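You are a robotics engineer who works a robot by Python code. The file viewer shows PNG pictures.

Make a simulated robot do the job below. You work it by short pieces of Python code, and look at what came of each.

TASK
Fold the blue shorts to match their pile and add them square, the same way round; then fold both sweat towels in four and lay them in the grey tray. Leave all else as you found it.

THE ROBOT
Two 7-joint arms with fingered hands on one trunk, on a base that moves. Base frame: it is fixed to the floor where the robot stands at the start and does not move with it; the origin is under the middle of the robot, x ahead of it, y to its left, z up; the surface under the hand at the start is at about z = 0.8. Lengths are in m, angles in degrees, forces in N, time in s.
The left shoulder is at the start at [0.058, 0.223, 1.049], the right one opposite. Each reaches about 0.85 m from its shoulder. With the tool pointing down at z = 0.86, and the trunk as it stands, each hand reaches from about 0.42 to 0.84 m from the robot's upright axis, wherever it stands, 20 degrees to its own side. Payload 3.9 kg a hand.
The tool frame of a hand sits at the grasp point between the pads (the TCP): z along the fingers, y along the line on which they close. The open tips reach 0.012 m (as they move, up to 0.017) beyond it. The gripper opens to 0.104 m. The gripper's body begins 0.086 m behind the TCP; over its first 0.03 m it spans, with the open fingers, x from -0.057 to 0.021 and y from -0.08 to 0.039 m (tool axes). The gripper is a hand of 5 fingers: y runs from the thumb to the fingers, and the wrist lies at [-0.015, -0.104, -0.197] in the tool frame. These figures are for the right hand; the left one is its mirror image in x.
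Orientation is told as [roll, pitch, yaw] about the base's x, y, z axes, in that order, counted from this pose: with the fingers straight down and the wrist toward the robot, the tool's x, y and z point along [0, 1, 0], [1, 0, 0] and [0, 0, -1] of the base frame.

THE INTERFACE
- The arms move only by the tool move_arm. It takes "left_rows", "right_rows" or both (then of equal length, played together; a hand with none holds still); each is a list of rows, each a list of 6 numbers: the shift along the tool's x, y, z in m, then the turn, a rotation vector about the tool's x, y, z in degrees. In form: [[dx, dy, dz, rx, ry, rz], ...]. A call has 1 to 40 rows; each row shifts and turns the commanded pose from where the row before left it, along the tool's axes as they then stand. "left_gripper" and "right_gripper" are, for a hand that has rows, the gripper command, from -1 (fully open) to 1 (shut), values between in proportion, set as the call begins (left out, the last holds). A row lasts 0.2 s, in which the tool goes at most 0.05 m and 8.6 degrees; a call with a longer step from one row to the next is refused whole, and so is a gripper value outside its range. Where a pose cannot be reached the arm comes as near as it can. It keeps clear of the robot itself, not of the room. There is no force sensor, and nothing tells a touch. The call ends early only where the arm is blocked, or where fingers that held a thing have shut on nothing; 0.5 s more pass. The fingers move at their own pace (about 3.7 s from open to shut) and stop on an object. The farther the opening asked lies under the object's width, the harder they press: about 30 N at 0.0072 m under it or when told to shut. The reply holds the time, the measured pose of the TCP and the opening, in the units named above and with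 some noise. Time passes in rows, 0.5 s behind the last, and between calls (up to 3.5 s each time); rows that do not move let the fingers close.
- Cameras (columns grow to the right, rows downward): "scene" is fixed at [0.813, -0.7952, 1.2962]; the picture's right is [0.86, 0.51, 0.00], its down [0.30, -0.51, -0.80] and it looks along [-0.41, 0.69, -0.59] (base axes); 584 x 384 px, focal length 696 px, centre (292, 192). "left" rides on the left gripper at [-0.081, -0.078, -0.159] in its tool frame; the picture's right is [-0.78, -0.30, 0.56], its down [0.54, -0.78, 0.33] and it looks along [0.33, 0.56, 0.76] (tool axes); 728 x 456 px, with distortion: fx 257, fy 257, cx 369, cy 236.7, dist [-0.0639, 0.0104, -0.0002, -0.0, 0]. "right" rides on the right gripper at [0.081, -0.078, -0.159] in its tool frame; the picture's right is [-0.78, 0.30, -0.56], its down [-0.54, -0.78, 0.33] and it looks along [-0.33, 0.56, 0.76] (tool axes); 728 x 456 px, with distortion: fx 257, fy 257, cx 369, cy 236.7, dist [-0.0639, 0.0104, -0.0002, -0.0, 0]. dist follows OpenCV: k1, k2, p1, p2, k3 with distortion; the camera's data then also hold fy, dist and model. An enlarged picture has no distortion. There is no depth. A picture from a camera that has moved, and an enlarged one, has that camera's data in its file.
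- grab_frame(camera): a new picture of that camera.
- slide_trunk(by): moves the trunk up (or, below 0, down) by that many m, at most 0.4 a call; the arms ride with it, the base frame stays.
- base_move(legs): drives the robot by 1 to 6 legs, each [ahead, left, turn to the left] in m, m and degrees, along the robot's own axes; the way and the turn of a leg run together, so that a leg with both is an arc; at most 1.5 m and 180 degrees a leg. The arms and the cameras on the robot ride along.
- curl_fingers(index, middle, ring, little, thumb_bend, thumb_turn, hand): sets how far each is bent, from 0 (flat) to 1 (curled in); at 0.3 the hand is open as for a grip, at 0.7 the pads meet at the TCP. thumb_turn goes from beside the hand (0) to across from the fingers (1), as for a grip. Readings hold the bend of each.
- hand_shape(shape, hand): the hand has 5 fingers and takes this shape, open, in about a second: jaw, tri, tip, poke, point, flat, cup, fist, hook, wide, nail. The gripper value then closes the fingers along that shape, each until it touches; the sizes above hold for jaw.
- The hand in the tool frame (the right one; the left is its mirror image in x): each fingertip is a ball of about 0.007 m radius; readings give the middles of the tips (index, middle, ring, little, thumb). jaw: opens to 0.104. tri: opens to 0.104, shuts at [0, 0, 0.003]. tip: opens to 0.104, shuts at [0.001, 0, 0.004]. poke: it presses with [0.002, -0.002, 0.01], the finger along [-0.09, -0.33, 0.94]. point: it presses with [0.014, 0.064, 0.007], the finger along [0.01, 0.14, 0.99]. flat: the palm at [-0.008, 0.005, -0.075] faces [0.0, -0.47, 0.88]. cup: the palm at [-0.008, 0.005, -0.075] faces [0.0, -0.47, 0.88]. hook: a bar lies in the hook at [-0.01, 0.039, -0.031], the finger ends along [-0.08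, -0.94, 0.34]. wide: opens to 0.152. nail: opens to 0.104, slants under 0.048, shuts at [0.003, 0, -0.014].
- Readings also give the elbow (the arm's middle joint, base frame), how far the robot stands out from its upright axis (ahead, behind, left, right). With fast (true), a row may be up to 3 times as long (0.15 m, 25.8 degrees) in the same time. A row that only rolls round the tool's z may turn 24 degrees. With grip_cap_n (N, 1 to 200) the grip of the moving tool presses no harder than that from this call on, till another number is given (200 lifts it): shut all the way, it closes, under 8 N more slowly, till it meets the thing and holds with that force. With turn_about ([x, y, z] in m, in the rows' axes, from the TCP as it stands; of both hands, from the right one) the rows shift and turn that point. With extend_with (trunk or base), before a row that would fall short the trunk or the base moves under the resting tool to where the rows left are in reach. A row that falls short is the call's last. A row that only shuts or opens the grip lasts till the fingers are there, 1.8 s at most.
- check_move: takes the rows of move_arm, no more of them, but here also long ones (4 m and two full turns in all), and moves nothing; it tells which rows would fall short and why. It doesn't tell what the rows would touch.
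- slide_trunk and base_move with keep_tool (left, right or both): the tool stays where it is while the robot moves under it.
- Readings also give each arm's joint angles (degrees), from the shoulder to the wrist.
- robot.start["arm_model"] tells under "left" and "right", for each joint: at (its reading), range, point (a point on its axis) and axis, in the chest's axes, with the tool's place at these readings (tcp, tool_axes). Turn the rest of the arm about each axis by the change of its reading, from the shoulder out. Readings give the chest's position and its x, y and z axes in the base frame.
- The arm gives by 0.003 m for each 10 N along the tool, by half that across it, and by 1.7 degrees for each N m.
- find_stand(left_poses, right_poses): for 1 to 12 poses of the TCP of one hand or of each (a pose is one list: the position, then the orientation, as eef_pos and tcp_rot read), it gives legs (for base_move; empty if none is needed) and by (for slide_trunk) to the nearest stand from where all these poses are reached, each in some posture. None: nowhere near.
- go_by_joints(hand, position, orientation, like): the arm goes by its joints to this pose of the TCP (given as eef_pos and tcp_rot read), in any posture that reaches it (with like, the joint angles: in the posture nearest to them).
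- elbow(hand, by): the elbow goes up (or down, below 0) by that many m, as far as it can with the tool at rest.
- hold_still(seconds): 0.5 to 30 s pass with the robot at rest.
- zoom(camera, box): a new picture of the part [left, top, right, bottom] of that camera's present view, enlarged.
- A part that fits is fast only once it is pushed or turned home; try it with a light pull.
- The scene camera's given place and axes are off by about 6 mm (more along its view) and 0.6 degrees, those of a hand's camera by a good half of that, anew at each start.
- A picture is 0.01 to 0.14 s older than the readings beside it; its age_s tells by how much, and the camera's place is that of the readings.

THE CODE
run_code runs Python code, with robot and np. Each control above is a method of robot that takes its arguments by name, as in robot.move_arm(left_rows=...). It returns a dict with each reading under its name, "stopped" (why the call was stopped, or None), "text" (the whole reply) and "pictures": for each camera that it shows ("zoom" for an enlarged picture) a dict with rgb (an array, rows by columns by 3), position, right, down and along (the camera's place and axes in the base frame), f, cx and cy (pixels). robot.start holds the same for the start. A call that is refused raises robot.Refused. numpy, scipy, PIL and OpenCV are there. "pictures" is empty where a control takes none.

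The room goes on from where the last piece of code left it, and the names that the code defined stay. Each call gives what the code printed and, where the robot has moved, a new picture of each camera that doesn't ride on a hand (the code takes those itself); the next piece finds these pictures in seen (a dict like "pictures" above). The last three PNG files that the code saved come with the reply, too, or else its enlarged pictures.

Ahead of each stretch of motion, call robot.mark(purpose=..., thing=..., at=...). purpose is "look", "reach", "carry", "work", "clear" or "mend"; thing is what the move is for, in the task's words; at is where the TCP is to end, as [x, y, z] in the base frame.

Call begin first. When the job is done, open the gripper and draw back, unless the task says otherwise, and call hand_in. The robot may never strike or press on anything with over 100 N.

Request:
begin()

```text
The code runs in /workdir/runs/start0.
t: 0.0
left_eef_pos: [0.4965, -0.0826, 0.9333]
left_tcp_rot: [0.2, 0.1, 0.0]
left_grip_width: 0.1037
left_shape: jaw
left_bend: [0.3, 0.3, 0.3, 0.3, 0.3, 0.97]
left_fingertips: [[-0.0058, 0.0572, 0.0028], [0.0112, 0.0591, 0.0044], [0.028, 0.0605, -0.0003], [0.043, 0.057, -0.0196], [0.0002, -0.0589, 0.0022]]
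left_joint angles: [106.1, 5.4, -82.0, 96.8, 60.1, -97.6, 87.1]
left_elbow: [0.384, 0.234, 1.089]
right_eef_pos: [0.3214, -0.4813, 0.9389]
right_tcp_rot: [0.0, 0.0, 0.0]
right_grip_width: 0.1037
right_shape: jaw
right_bend: [0.3, 0.3, 0.3, 0.3, 0.3, 0.97]
right_fingertips: [[0.0067, 0.058, 0.0027], [-0.0119, 0.0585, 0.0043], [-0.028, 0.0594, -0.0003], [-0.0427, 0.0567, -0.0181], [-0.0004, -0.0591, 0.0019]]
right_joint angles: [53.3, 132.6, -50.9, 125.3, 115.4, -37.6, -0.3]
right_elbow: [-0.077, -0.475, 1.21]
trunk travel left (down, up): [-0.174, 0.218]
robot x, y, heading: [0.0001, 0.0002, -0.0]
stands out: [0.57, 0.42, 0.29, 0.56]
chest position: [0.0195, -0.0023, 1.0554]
chest axes: [[0.9856, 0.0004, -0.1691], [0.0, 1.0, 0.0022], [0.1691, -0.0022, 0.9856]]
at 0 s; pictures: scene
```

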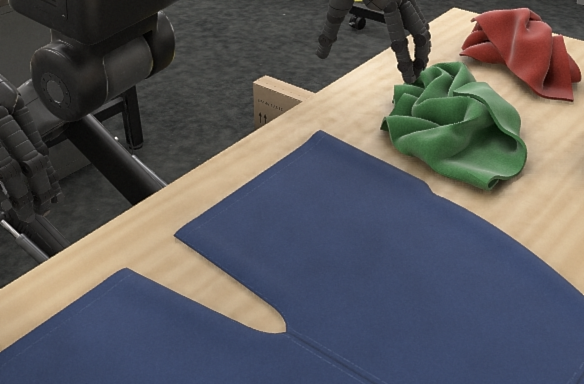

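```python
from PIL import Image
import json
print(robot.start.keys())
print({k:v for k,v in robot.start.items() if k not in('pictures','text')})
def save(p,name,scale=1):
    im=Image.fromarray(p['rgb'])
    if scale!=1: im=im.resize((int(im.width*scale),int(im.height*scale)),Image.LANCZOS)
    im.save(name)
P={}
for c in ['scene','left','right']:
    r=robot.grab_frame(camera=c)
    P[c]=r['pictures'][c]
    print({k:v for k,v in P[c].items() if k!='rgb'})
    save(P[c],c+'.png',2)
```

```text
dict_keys(['stopped', 'text', 't', 'left_eef_pos', 'left_tcp_rot', 'left_grip_width', 'left_shape', 'left_bend', 'left_fingertips', 'left_joint angles', 'left_elbow', 'right_eef_pos', 'right_tcp_rot', 'right_grip_width', 'right_shape', 'right_bend', 'right_fingertips', 'right_joint angles', 'right_elbow', 'trunk travel left (down, up)', 'robot x, y, heading', 'stands out', 'chest position', 'chest axes', 'pictures', 'arm_model'])
{'stopped': None, 't': 0.0, 'left_eef_pos': [0.4965, -0.0826, 0.9333], 'left_tcp_rot': [0.2, 0.1, 0.0], 'left_grip_width': 0.1037, 'left_shape': 'jaw', 'left_bend': [0.3, 0.3, 0.3, 0.3, 0.3, 0.97], 'left_fingertips': [[-0.0058, 0.0572, 0.0028], [0.0112, 0.0591, 0.0044], [0.028, 0.0605, -0.0003], [0.043, 0.057, -0.0196], [0.0002, -0.0589, 0.0022]], 'left_joint angles': [106.1, 5.4, -82.0, 96.8, 60.1, -97.6, 87.1], 'left_elbow': [0.384, 0.234, 1.089], 'right_eef_pos': [0.3214, -0.4813, 0.9389], 'right_tcp_rot': [0.0, 0.0, 0.0], 'right_grip_width': 0.1037, 'right_shape': 'jaw', 'right_bend': [0.3, 0.3, 0.3, 0.3, 0.3, 0.97], 'right_fingertips': [[0.0067, 0.058, 0.0027], [-0.0119, 0.0585, 0.0043], [-0.028, 0.0594, -0.0003], [-0.0427, 0.0567, -0.0181], [-0.0004, -0.0591, 0.0019]], 'right_joint angles': [53.3, 132.6, -50.9, 125.3, 115.4, -37.6, -0.3], 'right_elbow':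 [-0.077, -0.475, 1.21], 'trunk travel left (down, up)': [-0.174, 0.218], 'robot x, y, heading': [0.0001, 0.0002, -0.0], 'stands out': [0.57, 0.42, 0.29, 0.56], 'chest position': [0.0195, -0.0023, 1.0554], 'chest axes': [[0.9856, 0.0004, -0.1691], [0.0, 1.0, 0.0022], [0.1691, -0.0022, 0.9856]], 'arm_model': {'left': {'at': [106.11, 5.38, -82.01, 96.75, 60.12, -97.62, 87.11], 'range': [[-66.0, 170.0], [-23.0, 147.0], [-147.0, 147.0], [2.0, 144.0], [-164.0, 164.0], [-115.0, 115.0], [-172.0, 172.0]], 'point': [[0.0393, 0.1559, 0.0002], [0.0393, 0.2254, 0.0], [0.1333, 0.2346, 0.0272], [0.3536, 0.2364, 0.0939], [0.3666, 0.1402, 0.1122], [0.3537, -0.0633, 0.1385], [0.3938, -0.0634, 0.1007]], 'axis': [[-0.0004, -1.0, 0.0022], [-0.2782, 0.0022, 0.9605], [-0.9563, -0.0939, -0.2767], [0.2879, -0.1406, -0.9473], [0.0627, 0.9898, -0.1279], [-0.6852, -0.0505, -0.7266], [-0.7276, 0.0008, 0.686]], 'slides': [False, False, False, False, False, False, False], 'tcp': [0.4899, -0.0785, -0.0384], 'tool_axes': [[0.0005, 1.0, -0.0006], [0.9857, -0.0004, 0.1682], [0.1682, -0.0007, -0.9857]]}, 'right': {'at': [53.29, 132.56, -50.91, 125.26, 115.42, -37.55, -0.34], 'range': [[-66.0, 170.0], [-23.0, 147.0], [-147.0, 147.0], [2.0, 144.0], [-164.0, 164.0], [-115.0, 115.0], [-172.0, 172.0]], 'point': [[0.0392, -0.1512, 0.0009], [0.0391, -0.2207, 0.001], [-0.0142, -0.293, 0.0409], [-0.122, -0.4722, 0.1372], [-0.0249, -0.4906, 0.1361], [0.1797, -0.4914, 0.1157], [0.2198, -0.4916, 0.0781]], 'axis': [[-0.0004, -1.0, 0.0022], [-0.5973, -0.0015, -0.802], [-0.5427, -0.7355, 0.4056], [0.0913, 0.4284, 0.899], [0.9951, -0.004, -0.0991], [-0.0041, -1.0, -0.0005], [0.7285, -0.0026, -0.6851]], 'slides': [False, False, False, False, False, False, False], 'tcp': [0.3161, -0.4771, -0.061], 'tool_axes': [[-0.0001, 1.0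, -0.0039], [0.9855, 0.0007, 0.1695], [0.1695, -0.0038, -0.9855]]}}}
{'position': array([ 0.813 , -0.7952,  1.2962]), 'right': array([0.861 , 0.5087, 0.    ]), 'down': array([ 0.3023, -0.5116, -0.8043]), 'along': array([-0.4091,  0.6925, -0.5942]), 'f': 695.5, 'cx': 292.0, 'cy': 192.0, 'age_s': 0.094}
{'position': array([ 0.4188, -0.1638,  1.0928]), 'right': array([-0.2972, -0.7733, -0.5601]), 'down': array([-0.7772,  0.5367, -0.3285]), 'along': array([ 0.5547,  0.3377, -0.7604]), 'f': 257.0, 'cx': 369.0, 'cy': 236.7, 'fy': 257.0, 'dist': array([-0.0639,  0.0104, -0.0002, -0.    ,  0.    ]), 'model': 'radial', 'age_s': 0.045}
{'position': array([ 0.2421, -0.401 ,  1.0976]), 'right': array([ 0.2967, -0.7769,  0.5553]), 'down': array([-0.7764, -0.5348, -0.3334]), 'along': array([ 0.556 , -0.3322, -0.7619]), 'f': 257.0, 'cx': 369.0, 'cy': 236.7, 'fy': 257.0, 'dist': array([-0.0639,  0.0104, -0.0002, -0.    ,  0.    ]), 'model': 'radial', 'age_s': 0.04}
at 0 s; pictures: scene.png, left.png, right.png
```

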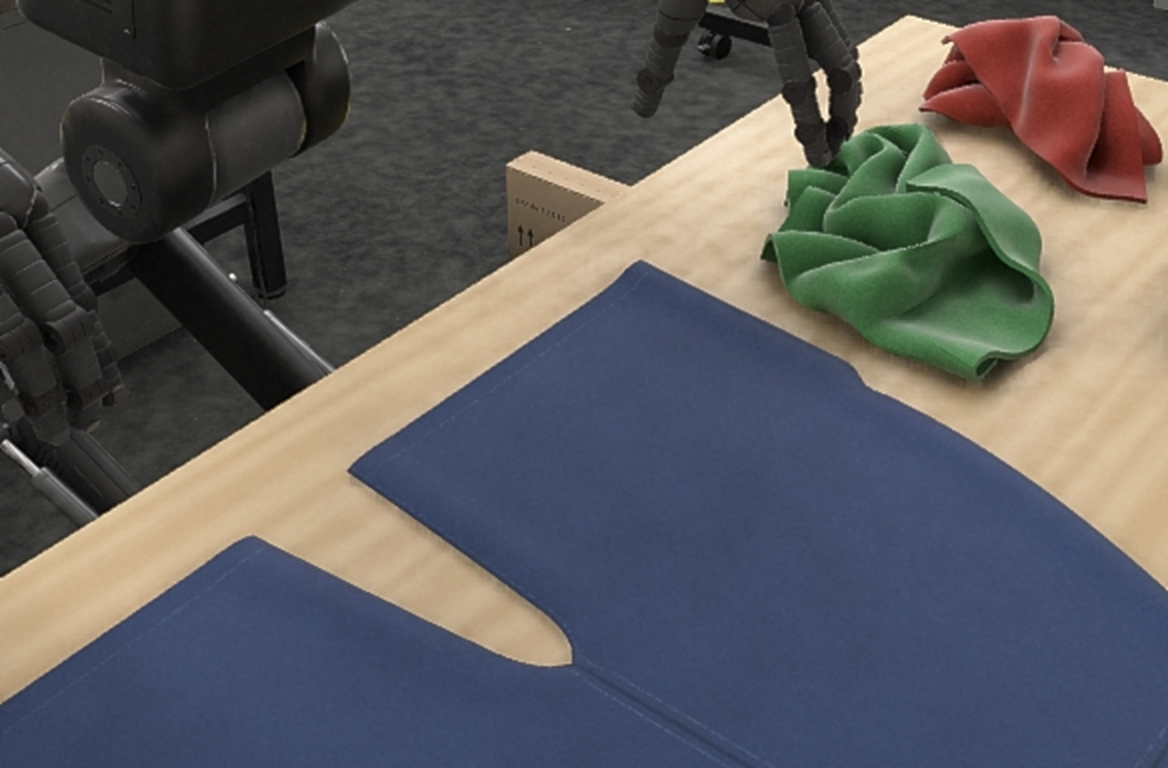

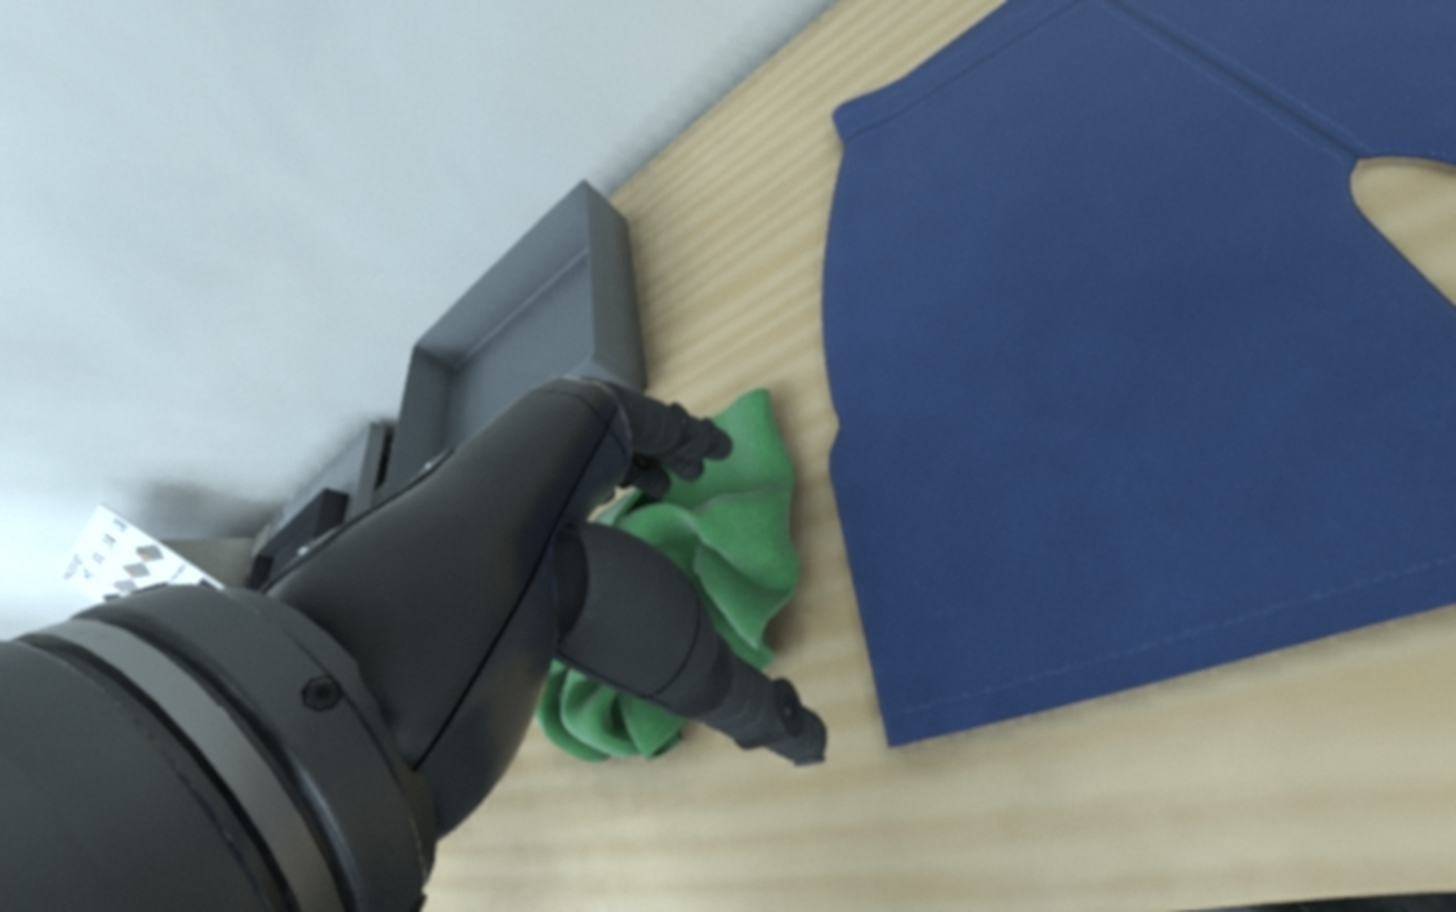

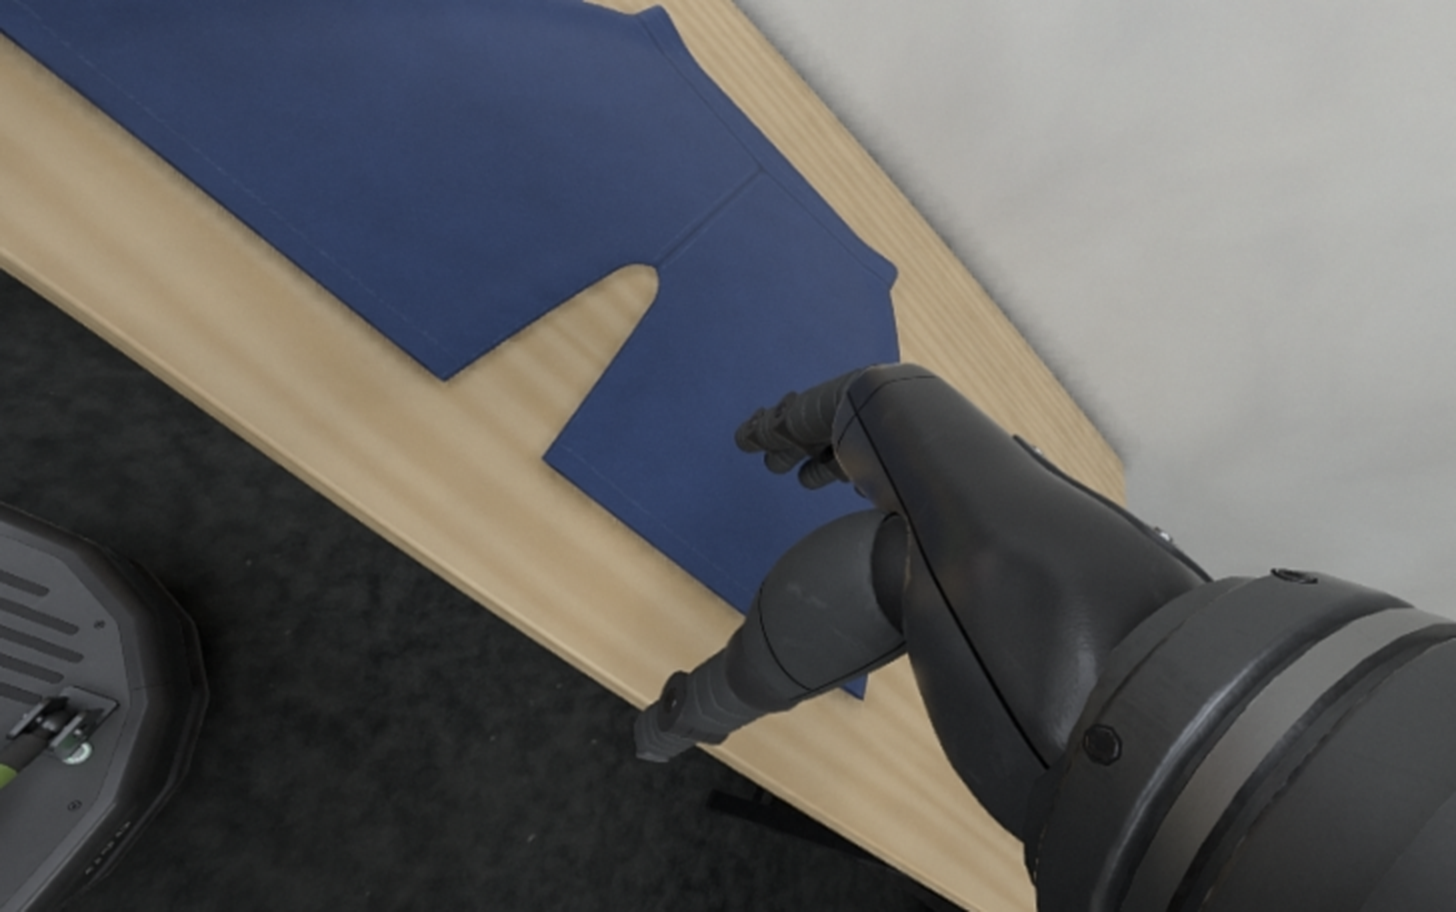

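```python
import cv2
from scipy.spatial.transform import Rotation as Rot
from PIL import ImageDraw
def proj(p,X):
    X=np.asarray(X,float); d=X-np.asarray(p['position'])
    x=d@np.asarray(p['right']); y=d@np.asarray(p['down']); z=d@np.asarray(p['along'])
    zz=np.where(z>1e-3,z,np.nan)
    a=x/zz;b=y/zz
    if p.get('dist') is not None:
        k1,k2,p1,p2,k3=p['dist']; r2=a*a+b*b
        s=1+k1*r2+k2*r2*r2+k3*r2**3
        a,b=a*s+2*p1*a*b+p2*(r2+2*a*a), b*s+p1*(r2+2*b*b)+2*p2*a*b
    return np.stack([p['cx']+p['f']*a,p['cy']+p.get('fy',p['f'])*b],-1)
def ray(p,u,v):
    a=(u-p['cx'])/p['f']; b=(v-p['cy'])/p.get('fy',p['f'])
    if p.get('dist') is not None:
        k1,k2,p1,p2,k3=p['dist']; a0,b0=a,b
        for i in range(50):
            r2=a*a+b*b; s=1+k1*r2+k2*r2*r2+k3*r2**3
            a=(a0-(2*p1*a*b+p2*(r2+2*a*a)))/s; b=(b0-(p1*(r2+2*b*b)+2*p2*a*b))/s
    d=a*np.asarray(p['right'])+b*np.asarray(p['down'])+np.asarray(p['along'])
    return d/np.linalg.norm(d)
def hit(p,u,v,z=0.8):
    d=ray(p,u,v); o=np.asarray(p['position']); return o+d*(z-o[2])/d[2]
def tri(obs):
    A=np.zeros((3,3));b=np.zeros(3)
    for p,u,v in obs:
        d=ray(p,u,v);M=np.eye(3)-np.outer(d,d);A+=M;b+=M@np.asarray(p['position'])
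    X=np.linalg.solve(A,b)
    return X,[np.round(proj(p,X)-[u,v],1) for p,u,v in obs]
def ortho(p,name=None,xr=(0.25,1.15),yr=(-1.0,0.9),z=0.8,res=0.0013,grid=0.1,pts=None):
    xs=np.arange(xr[1],xr[0],-res); ys=np.arange(yr[1],yr[0],-res)
    Y,X=np.meshgrid(ys,xs)
    uv=proj(p,np.stack([X,Y,np.full_like(X,z)],-1)); uv=np.nan_to_num(uv,nan=-100).astype(np.float32)
    im=cv2.remap(p['rgb'],uv[...,0],uv[...,1],cv2.INTER_CUBIC)
    I=Image.fromarray(im); D=ImageDraw.Draw(I,'RGBA')
    if grid:
        for x in np.arange(np.ceil(xr[0]/grid)*grid,xr[1],grid):
            r=(xr[1]-x)/res; D.line([(0,r),(I.width,r)],fill=(255,255,0,70)); D.text((2,r),'%.2f'%x,fill=(255,255,0,255))
        for y in np.arange(np.ceil(yr[0]/grid)*grid,yr[1],grid):
            c=(yr[1]-y)/res; D.line([(c,0),(c,I.height)],fill=(255,255,0,70)); D.text((c+2,2),'%.2f'%y,fill=(255,255,0,255))
    if pts is not None:
        for q in pts:
            c=(yr[1]-q[1])/res; r=(xr[1]-q[0])/res; D.ellipse([c-3,r-3,c+3,r+3],outline=(255,0,255,255))
    if name: I.save(name)
    return I
for c in P: ortho(P[c],'o_'+c+'.png')
for nm,a,b,c in [('crotch',(286,332),(678,79),(328,133)),('hemLin',(174.5,235),None,(222.5,190)),('hemRin',(126,268),None,(271,229.5)),('hemLout',(320,130),(445,373),None),('waistL',None,(417,56),(331,2.5))]:
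    obs=[(P[k],*u) for k,u in zip(['scene','left','right'],(a,b,c)) if u]
    print(nm,tri(obs))
```

```text
crotch (array([ 0.57851713, -0.40267677,  0.79930978]), [array([ 3.7, -5.8]), array([-3.5, -0.3]), array([1.5, 5.1])])
hemLin (array([ 0.39534414, -0.34042942,  0.7937601 ]), [array([ 3.8, -2.9]), array([2.1, 4.2])])
hemRin (array([ 0.38547548, -0.41057366,  0.79313777]), [array([ 4. , -2.1]), array([1.7, 3.4])])
hemLout (array([ 0.42742924, -0.05883103,  0.79136205]), [array([ 2.6, -0.7]), array([3.2, 2. ])])
waistL (array([ 0.86548333, -0.24943427,  0.8316417 ]), [array([-0.5, -2.3]), array([-1.4,  1.1])])
at 0 s; pictures: o_scene.png, o_left.png, o_right.png
```

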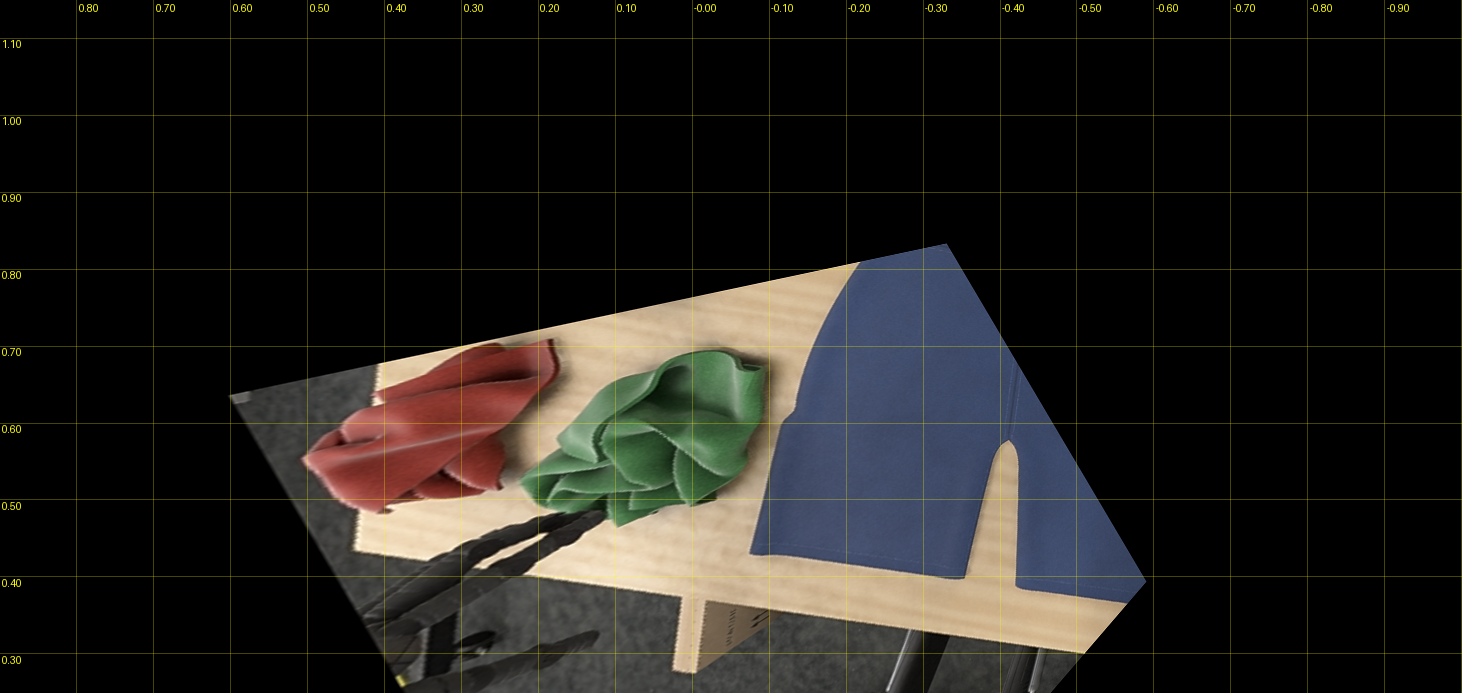

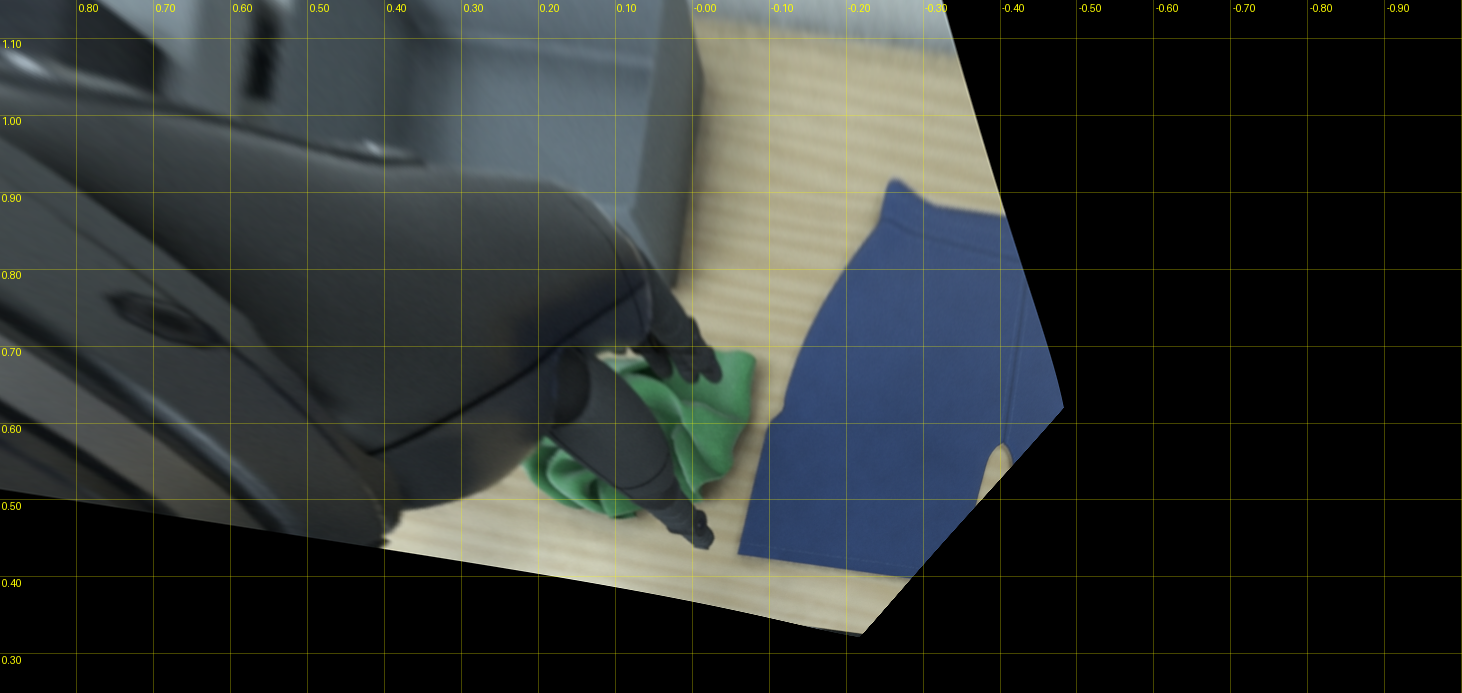

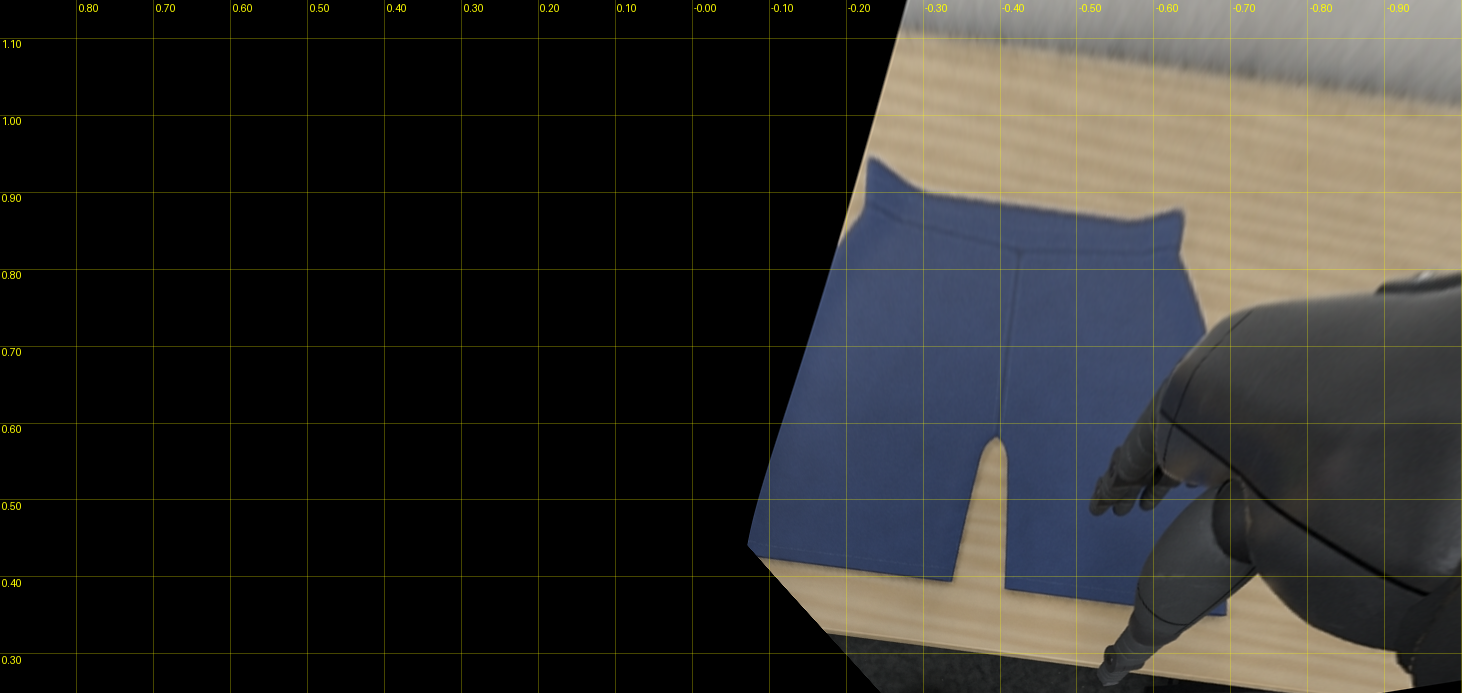

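```python
ortho(P['right'],'o_right.png',xr=(0.0,1.2),yr=(-2.2,0.0),res=0.0016)
r=robot.zoom(camera='left',box=[0,170,230,340]); save(r['pictures']['zoom'],'z1.png',1.5)
r=robot.zoom(camera='right',box=[440,170,728,400]); save(r['pictures']['zoom'],'z2.png',1.5)
```

```text
at 0 s; pictures: o_right.png, z1.png, z2.png
```

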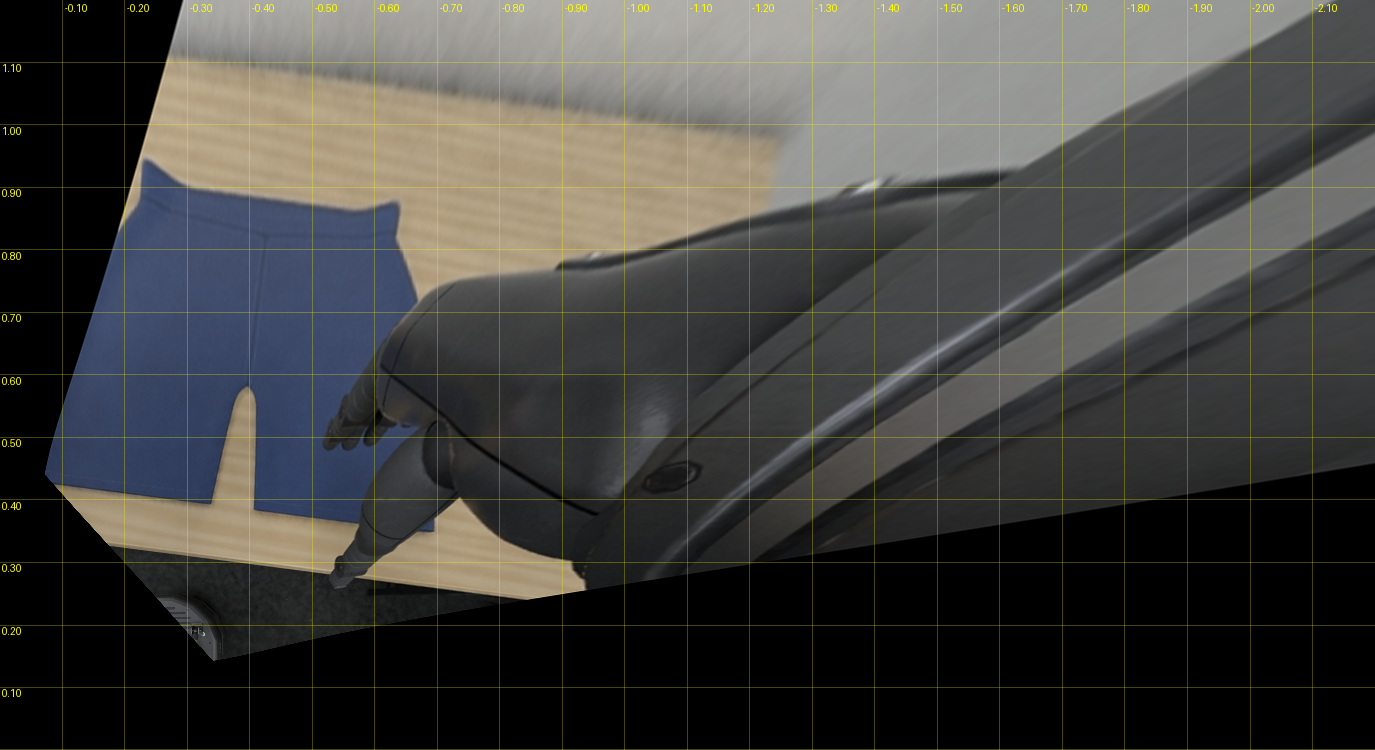

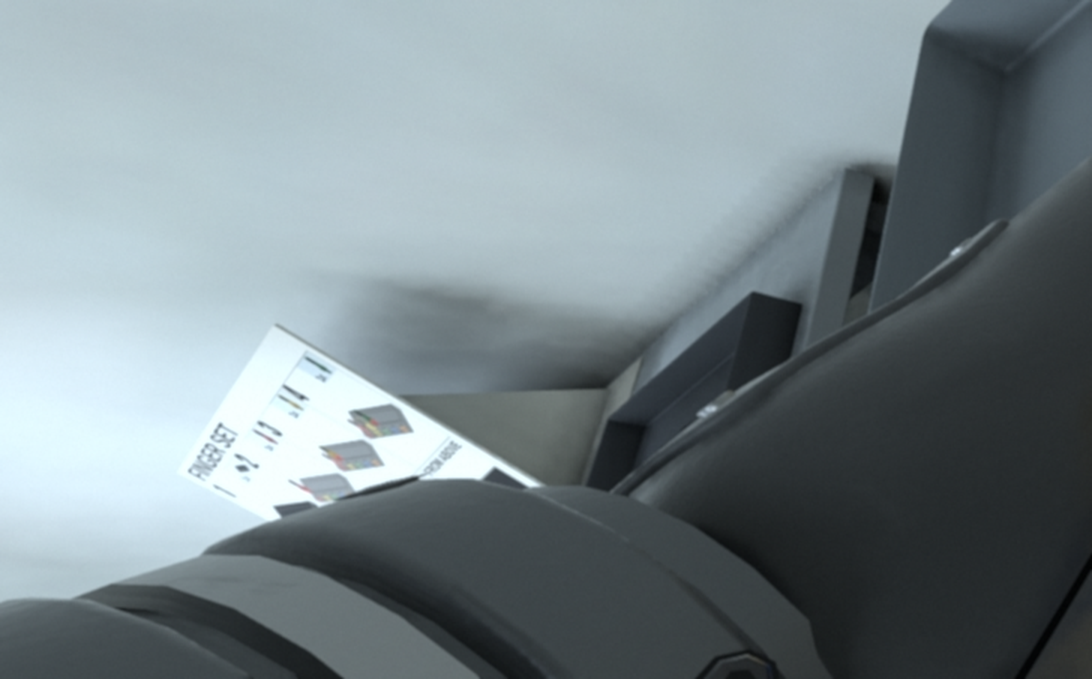

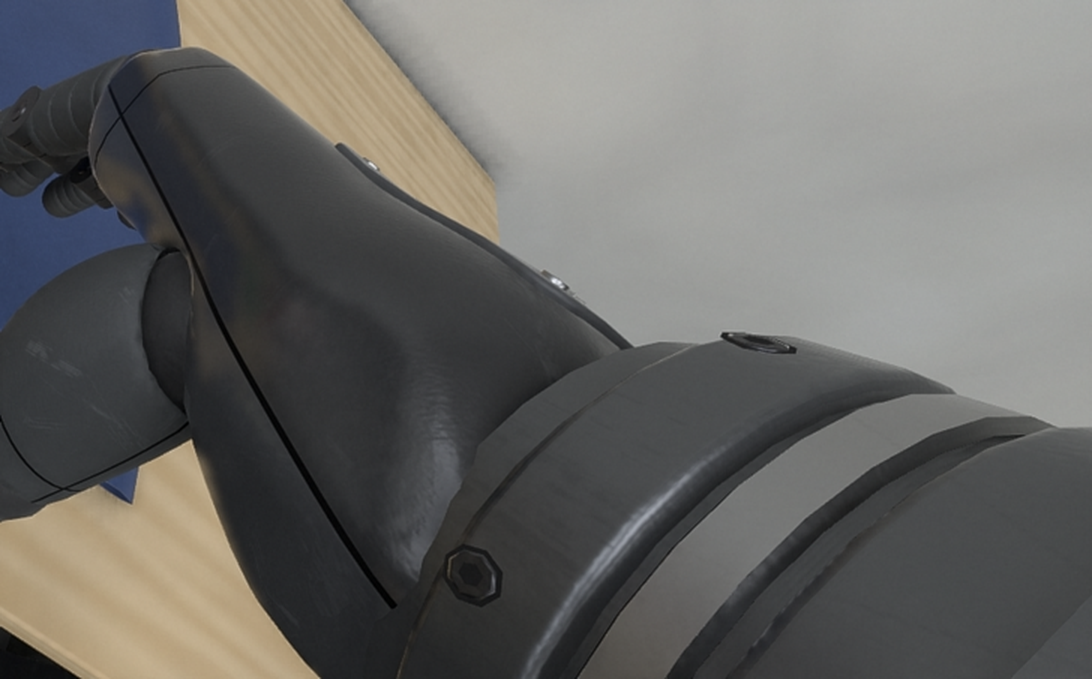

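```python
import time
p=P['right']
e=[hit(p,0,135),hit(p,484,455)]; print('edge',e, np.degrees(np.arctan2(*(e[0]-e[1])[:2])))
e=[hit(P['scene'],0,288),hit(P['scene'],453,8)]; print('edge',e, np.degrees(np.arctan2(*(e[1]-e[0])[:2])))
for z in (0.0,0.05,0.2,0.3):
    print(z,'foot',hit(p,355,400,z).round(2),hit(p,435,430,z).round(2),'base',hit(p,104,345,z).round(2),hit(p,95,305,z).round(2),hit(p,55,268,z).round(2),hit(p,0,250,z).round(2),hit(p,85,410,z).round(2))
im=np.clip((p['rgb']/255.)**0.5*255,0,255).astype(np.uint8); Image.fromarray(im).resize((1456,912)).save('g.png')
```

```text
edge [array([ 0.32630772, -0.17529777,  0.8       ]), array([ 0.24146235, -0.84109091,  0.8       ])] 7.262345828078512
edge [array([ 0.30016687, -0.50790782,  0.8       ]), array([0.43603329, 0.43497776, 0.8       ])] 8.199674299564753
0.0 foot [ 0.28 -1.09  0.  ] [ 0.28 -1.6   0.  ] base [ 0.15 -0.19  0.  ] [ 0.24 -0.1   0.  ] [0.28 0.05 0.  ] [0.27 0.17 0.  ] [-0.   -0.26  0.  ]
0.05 foot [ 0.28 -1.06  0.05] [ 0.27 -1.55  0.05] base [ 0.16 -0.2   0.05] [ 0.24 -0.12  0.05] [0.28 0.03 0.05] [0.27 0.15 0.05] [ 0.01 -0.27  0.05]
0.2 foot [ 0.27 -0.97  0.2 ] [ 0.27 -1.38  0.2 ] base [ 0.17 -0.23  0.2 ] [ 0.24 -0.16  0.2 ] [ 0.28 -0.04  0.2 ] [0.26 0.07 0.2 ] [ 0.04 -0.29  0.2 ]
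0.3 foot [ 0.27 -0.9   0.3 ] [ 0.27 -1.28  0.3 ] base [ 0.18 -0.25  0.3 ] [ 0.24 -0.18  0.3 ] [ 0.27 -0.08  0.3 ] [0.26 0.02 0.3 ] [ 0.06 -0.3   0.3 ]
at 0 s; pictures: g.png
```

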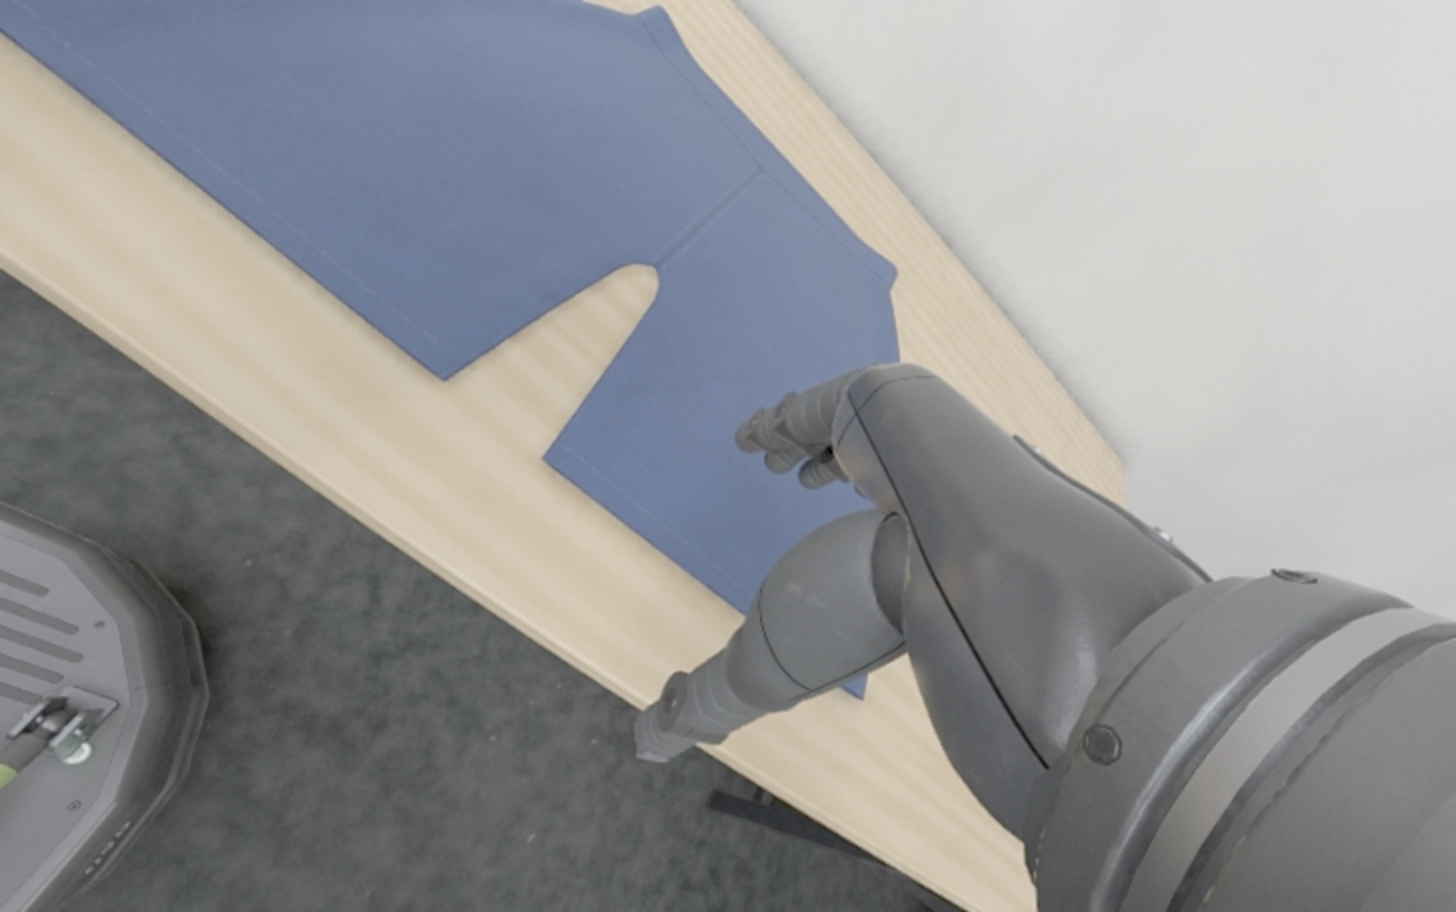

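```python
R0=np.array([[0,1,0],[1,0,0],[0,0,-1.]]).T
def Rof(rpy): return Rot.from_euler('xyz',rpy,degrees=True).as_matrix()@R0
def rpyof(R): return Rot.from_matrix(R@R0.T).as_euler('xyz',degrees=True)
TH=-7.7
RT=Rot.from_euler('z',TH,degrees=True).as_matrix()
def B(q): return RT@np.asarray(q,float)      # table frame -> base frame
def T(q): return RT.T@np.asarray(q,float)
S=dict(robot.start)
def upd(r,show=True):
    for k,v in r.items():
        if k not in('pictures','text'): S[k]=v
    if show:
        print('t',S['t'],'stopped',r.get('stopped'),'base',S['robot x, y, heading'],'trunk',S['trunk travel left (down, up)'])
        for h in('left','right'):
            rp=rpyof(RT.T@Rof(S[h+'_tcp_rot']))
            print(' ',h,'T',T(S[h+'_eef_pos']).round(4),rp.round(1),'w',S[h+'_grip_width'],'q',S[h+'_joint angles'],'elb',T(S[h+'_elbow']).round(2))
    return r
def orthoT(p,name=None,ur=(0.25,1.2),vr=(-1.2,0.6),z=0.8,res=0.0013,grid=0.1,pts=None,gamma=1.0):
    q=dict(p)
    for k in('position','right','down','along'): q[k]=T(p[k])
    if gamma!=1.0: q['rgb']=np.clip((p['rgb']/255.)**gamma*255,0,255).astype(np.uint8)
    return ortho(q,name,ur,vr,z,res,grid,pts)
def hitT(p,u,v,z=0.8): return T(hit(p,u,v,z))
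HIST=[]
def shot(c,name=None,scale=2):
    r=robot.grab_frame(camera=c); p=r['pictures'][c]; P[c]=p; HIST.append((c,p))
    if name: save(p,name,scale)
    return p
P0=dict(P)
robot.mark(purpose='reach',thing='blue shorts',at=[0.46,-0.48,0.933])
r=upd(robot.base_move(legs=[[0.0,-0.33,TH]]))
print(r['text'])
shot('left','left.png');shot('right','right.png')
orthoT(P['right'],'o_right.png',vr=(-1.4,0.0),res=0.001)
```

```text
t 2.5 stopped None base [-0.0202, -0.331, -7.7] trunk [-0.174, 0.218]
  left T [ 0.5195 -0.4095  0.9336] [0.1 0.1 0.1] w 0.1037 q [106.1, 5.6, -82.0, 96.8, 60.2, -97.6, 87.1] elb [ 0.41 -0.09  1.09]
  right T [ 0.3449 -0.8088  0.9399] [-0.1  0.1  0.2] w 0.1037 q [53.2, 132.6, -50.7, 125.4, 115.4, -37.6, -0.2] elb [-0.05 -0.81  1.21]
t: 2.5
left_eef_pos: [0.46, -0.4754, 0.9336]
left_tcp_rot: [0.1, 0.1, -7.6]
left_grip_width: 0.1037
left_shape: jaw
left_bend: [0.3, 0.3, 0.3, 0.3, 0.3, 0.97]
left_fingertips: [[-0.0058, 0.0572, 0.0028], [0.0112, 0.0591, 0.0044], [0.028, 0.0605, -0.0003], [0.043, 0.057, -0.0196], [0.0002, -0.0589, 0.0022]]
left_joint angles: [106.1, 5.6, -82.0, 96.8, 60.2, -97.6, 87.1]
left_elbow: [0.39, -0.148, 1.089]
right_eef_pos: [0.2334, -0.8477, 0.9399]
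right_tcp_rot: [-0.1, 0.1, -7.5]
right_grip_width: 0.1037
right_shape: jaw
right_bend: [0.3, 0.3, 0.3, 0.3, 0.3, 0.97]
right_fingertips: [[0.0067, 0.058, 0.0027], [-0.0119, 0.0585, 0.0043], [-0.028, 0.0594, -0.0003], [-0.0427, 0.0567, -0.0181], [-0.0004, -0.0591, 0.0019]]
right_joint angles: [53.2, 132.6, -50.7, 125.4, 115.4, -37.6, -0.2]
right_elbow: [-0.161, -0.791, 1.211]
trunk travel left (down, up): [-0.174, 0.218]
robot x, y, heading: [-0.0202, -0.331, -7.7]
stands out: [0.57, 0.42, 0.29, 0.55]
chest position: [-0.0026, -0.3337, 1.0554]
chest axes: [[0.977, -0.13, -0.1691], [0.132, 0.9913, 0.0006], [0.1675, -0.0229, 0.9856]]
at 3 s; pictures: scene, left.png, right.png, o_right.png
```

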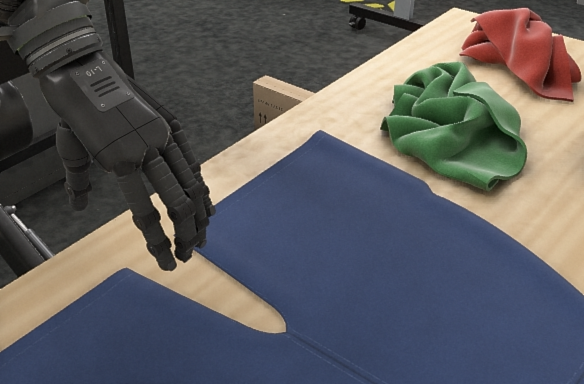

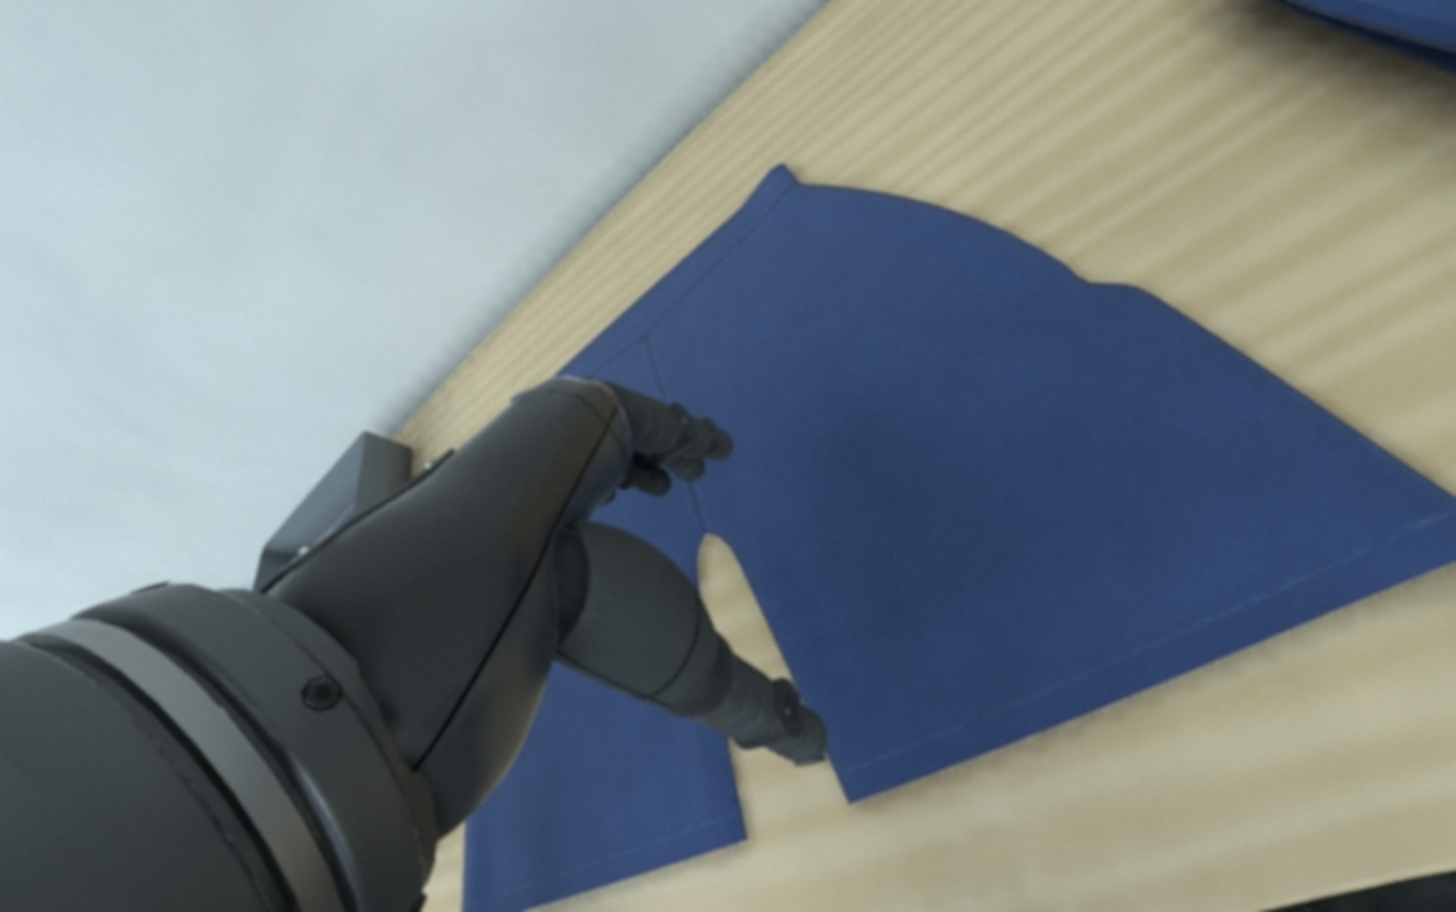

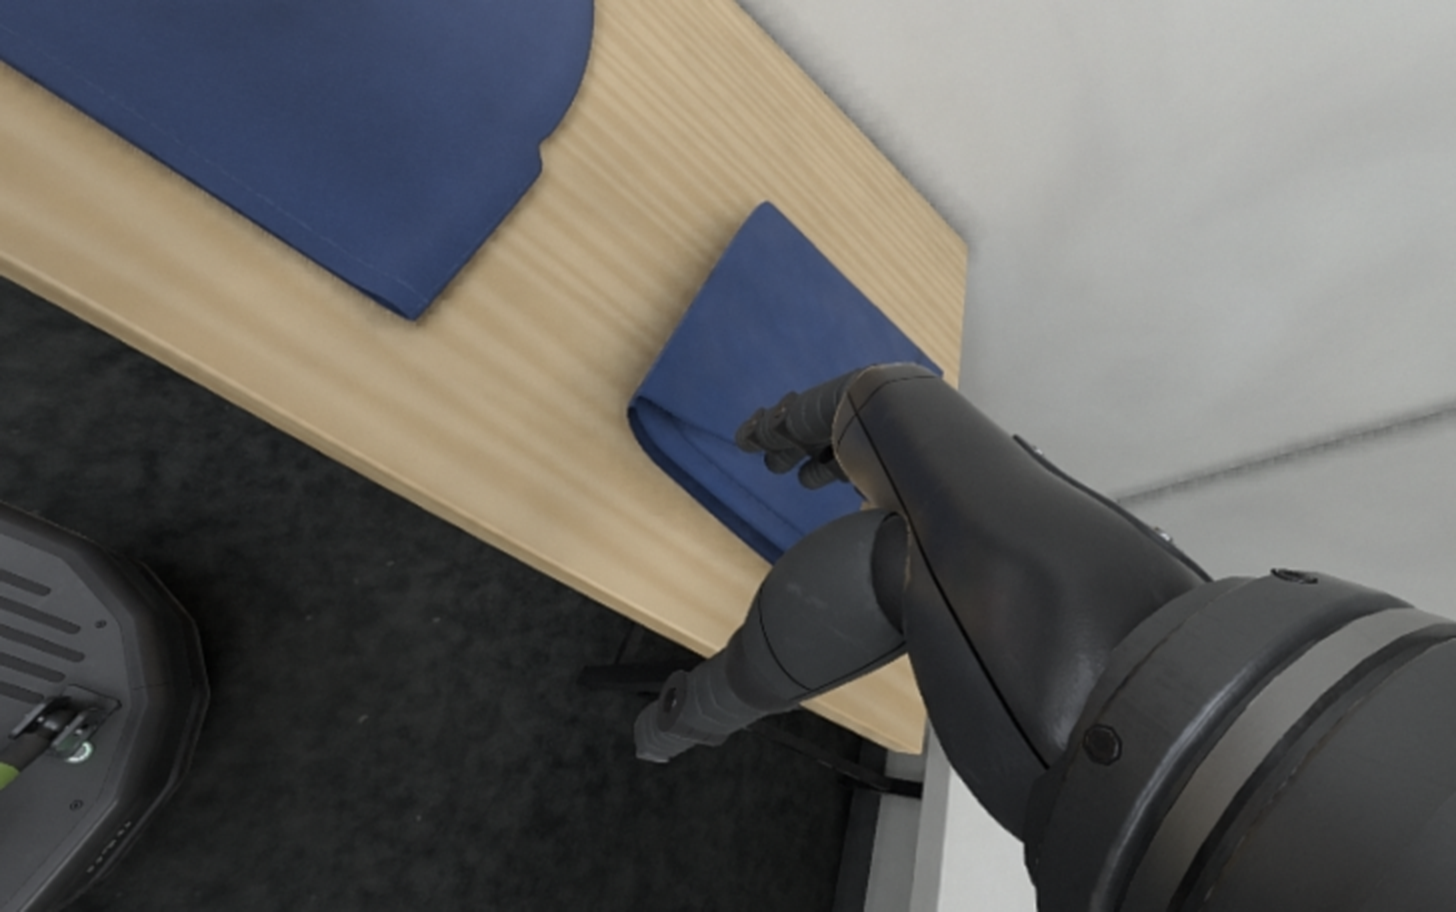

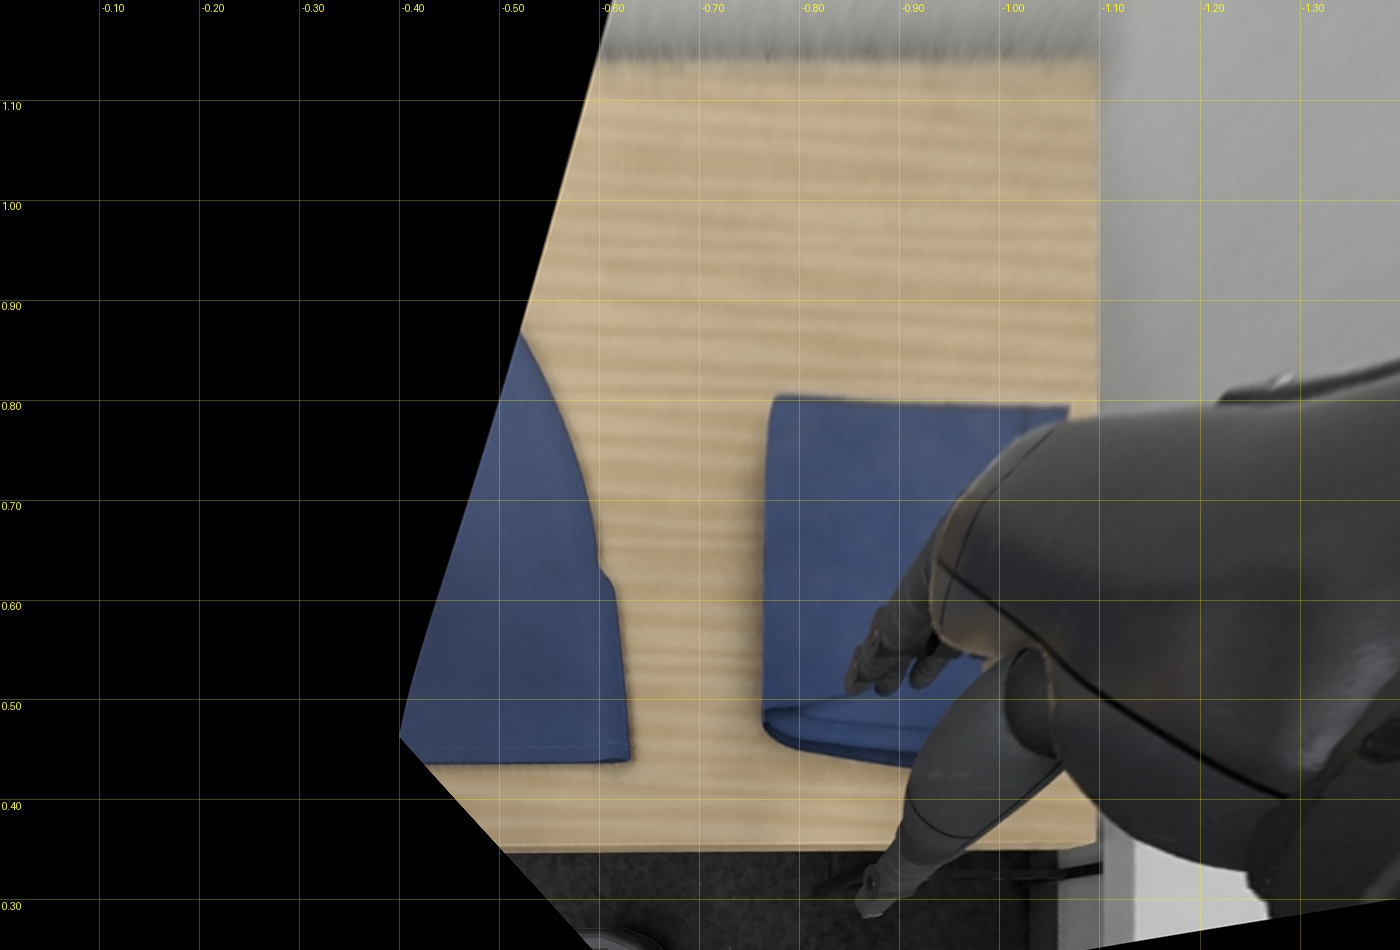

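```python
def zoom(c,box,name=None,scale=1.5,gamma=1.0):
    p=robot.zoom(camera=c,box=box)['pictures']['zoom']
    if name:
        q=dict(p); q['rgb']=np.clip((p['rgb']/255.)**gamma*255,0,255).astype(np.uint8); save(q,name,scale)
    return p
Z1=zoom('right',[290,80,490,300],'z1.png',2,0.6); print(Z1['rgb'].shape)
Z2=zoom('right',[300,180,410,290],'z2.png',2,0.5)
Z3=zoom('left',[600,0,728,60],'z3.png',2,0.5)
```

```text
(453, 728, 3)
at 3 s; pictures: z1.png, z2.png, z3.png
```

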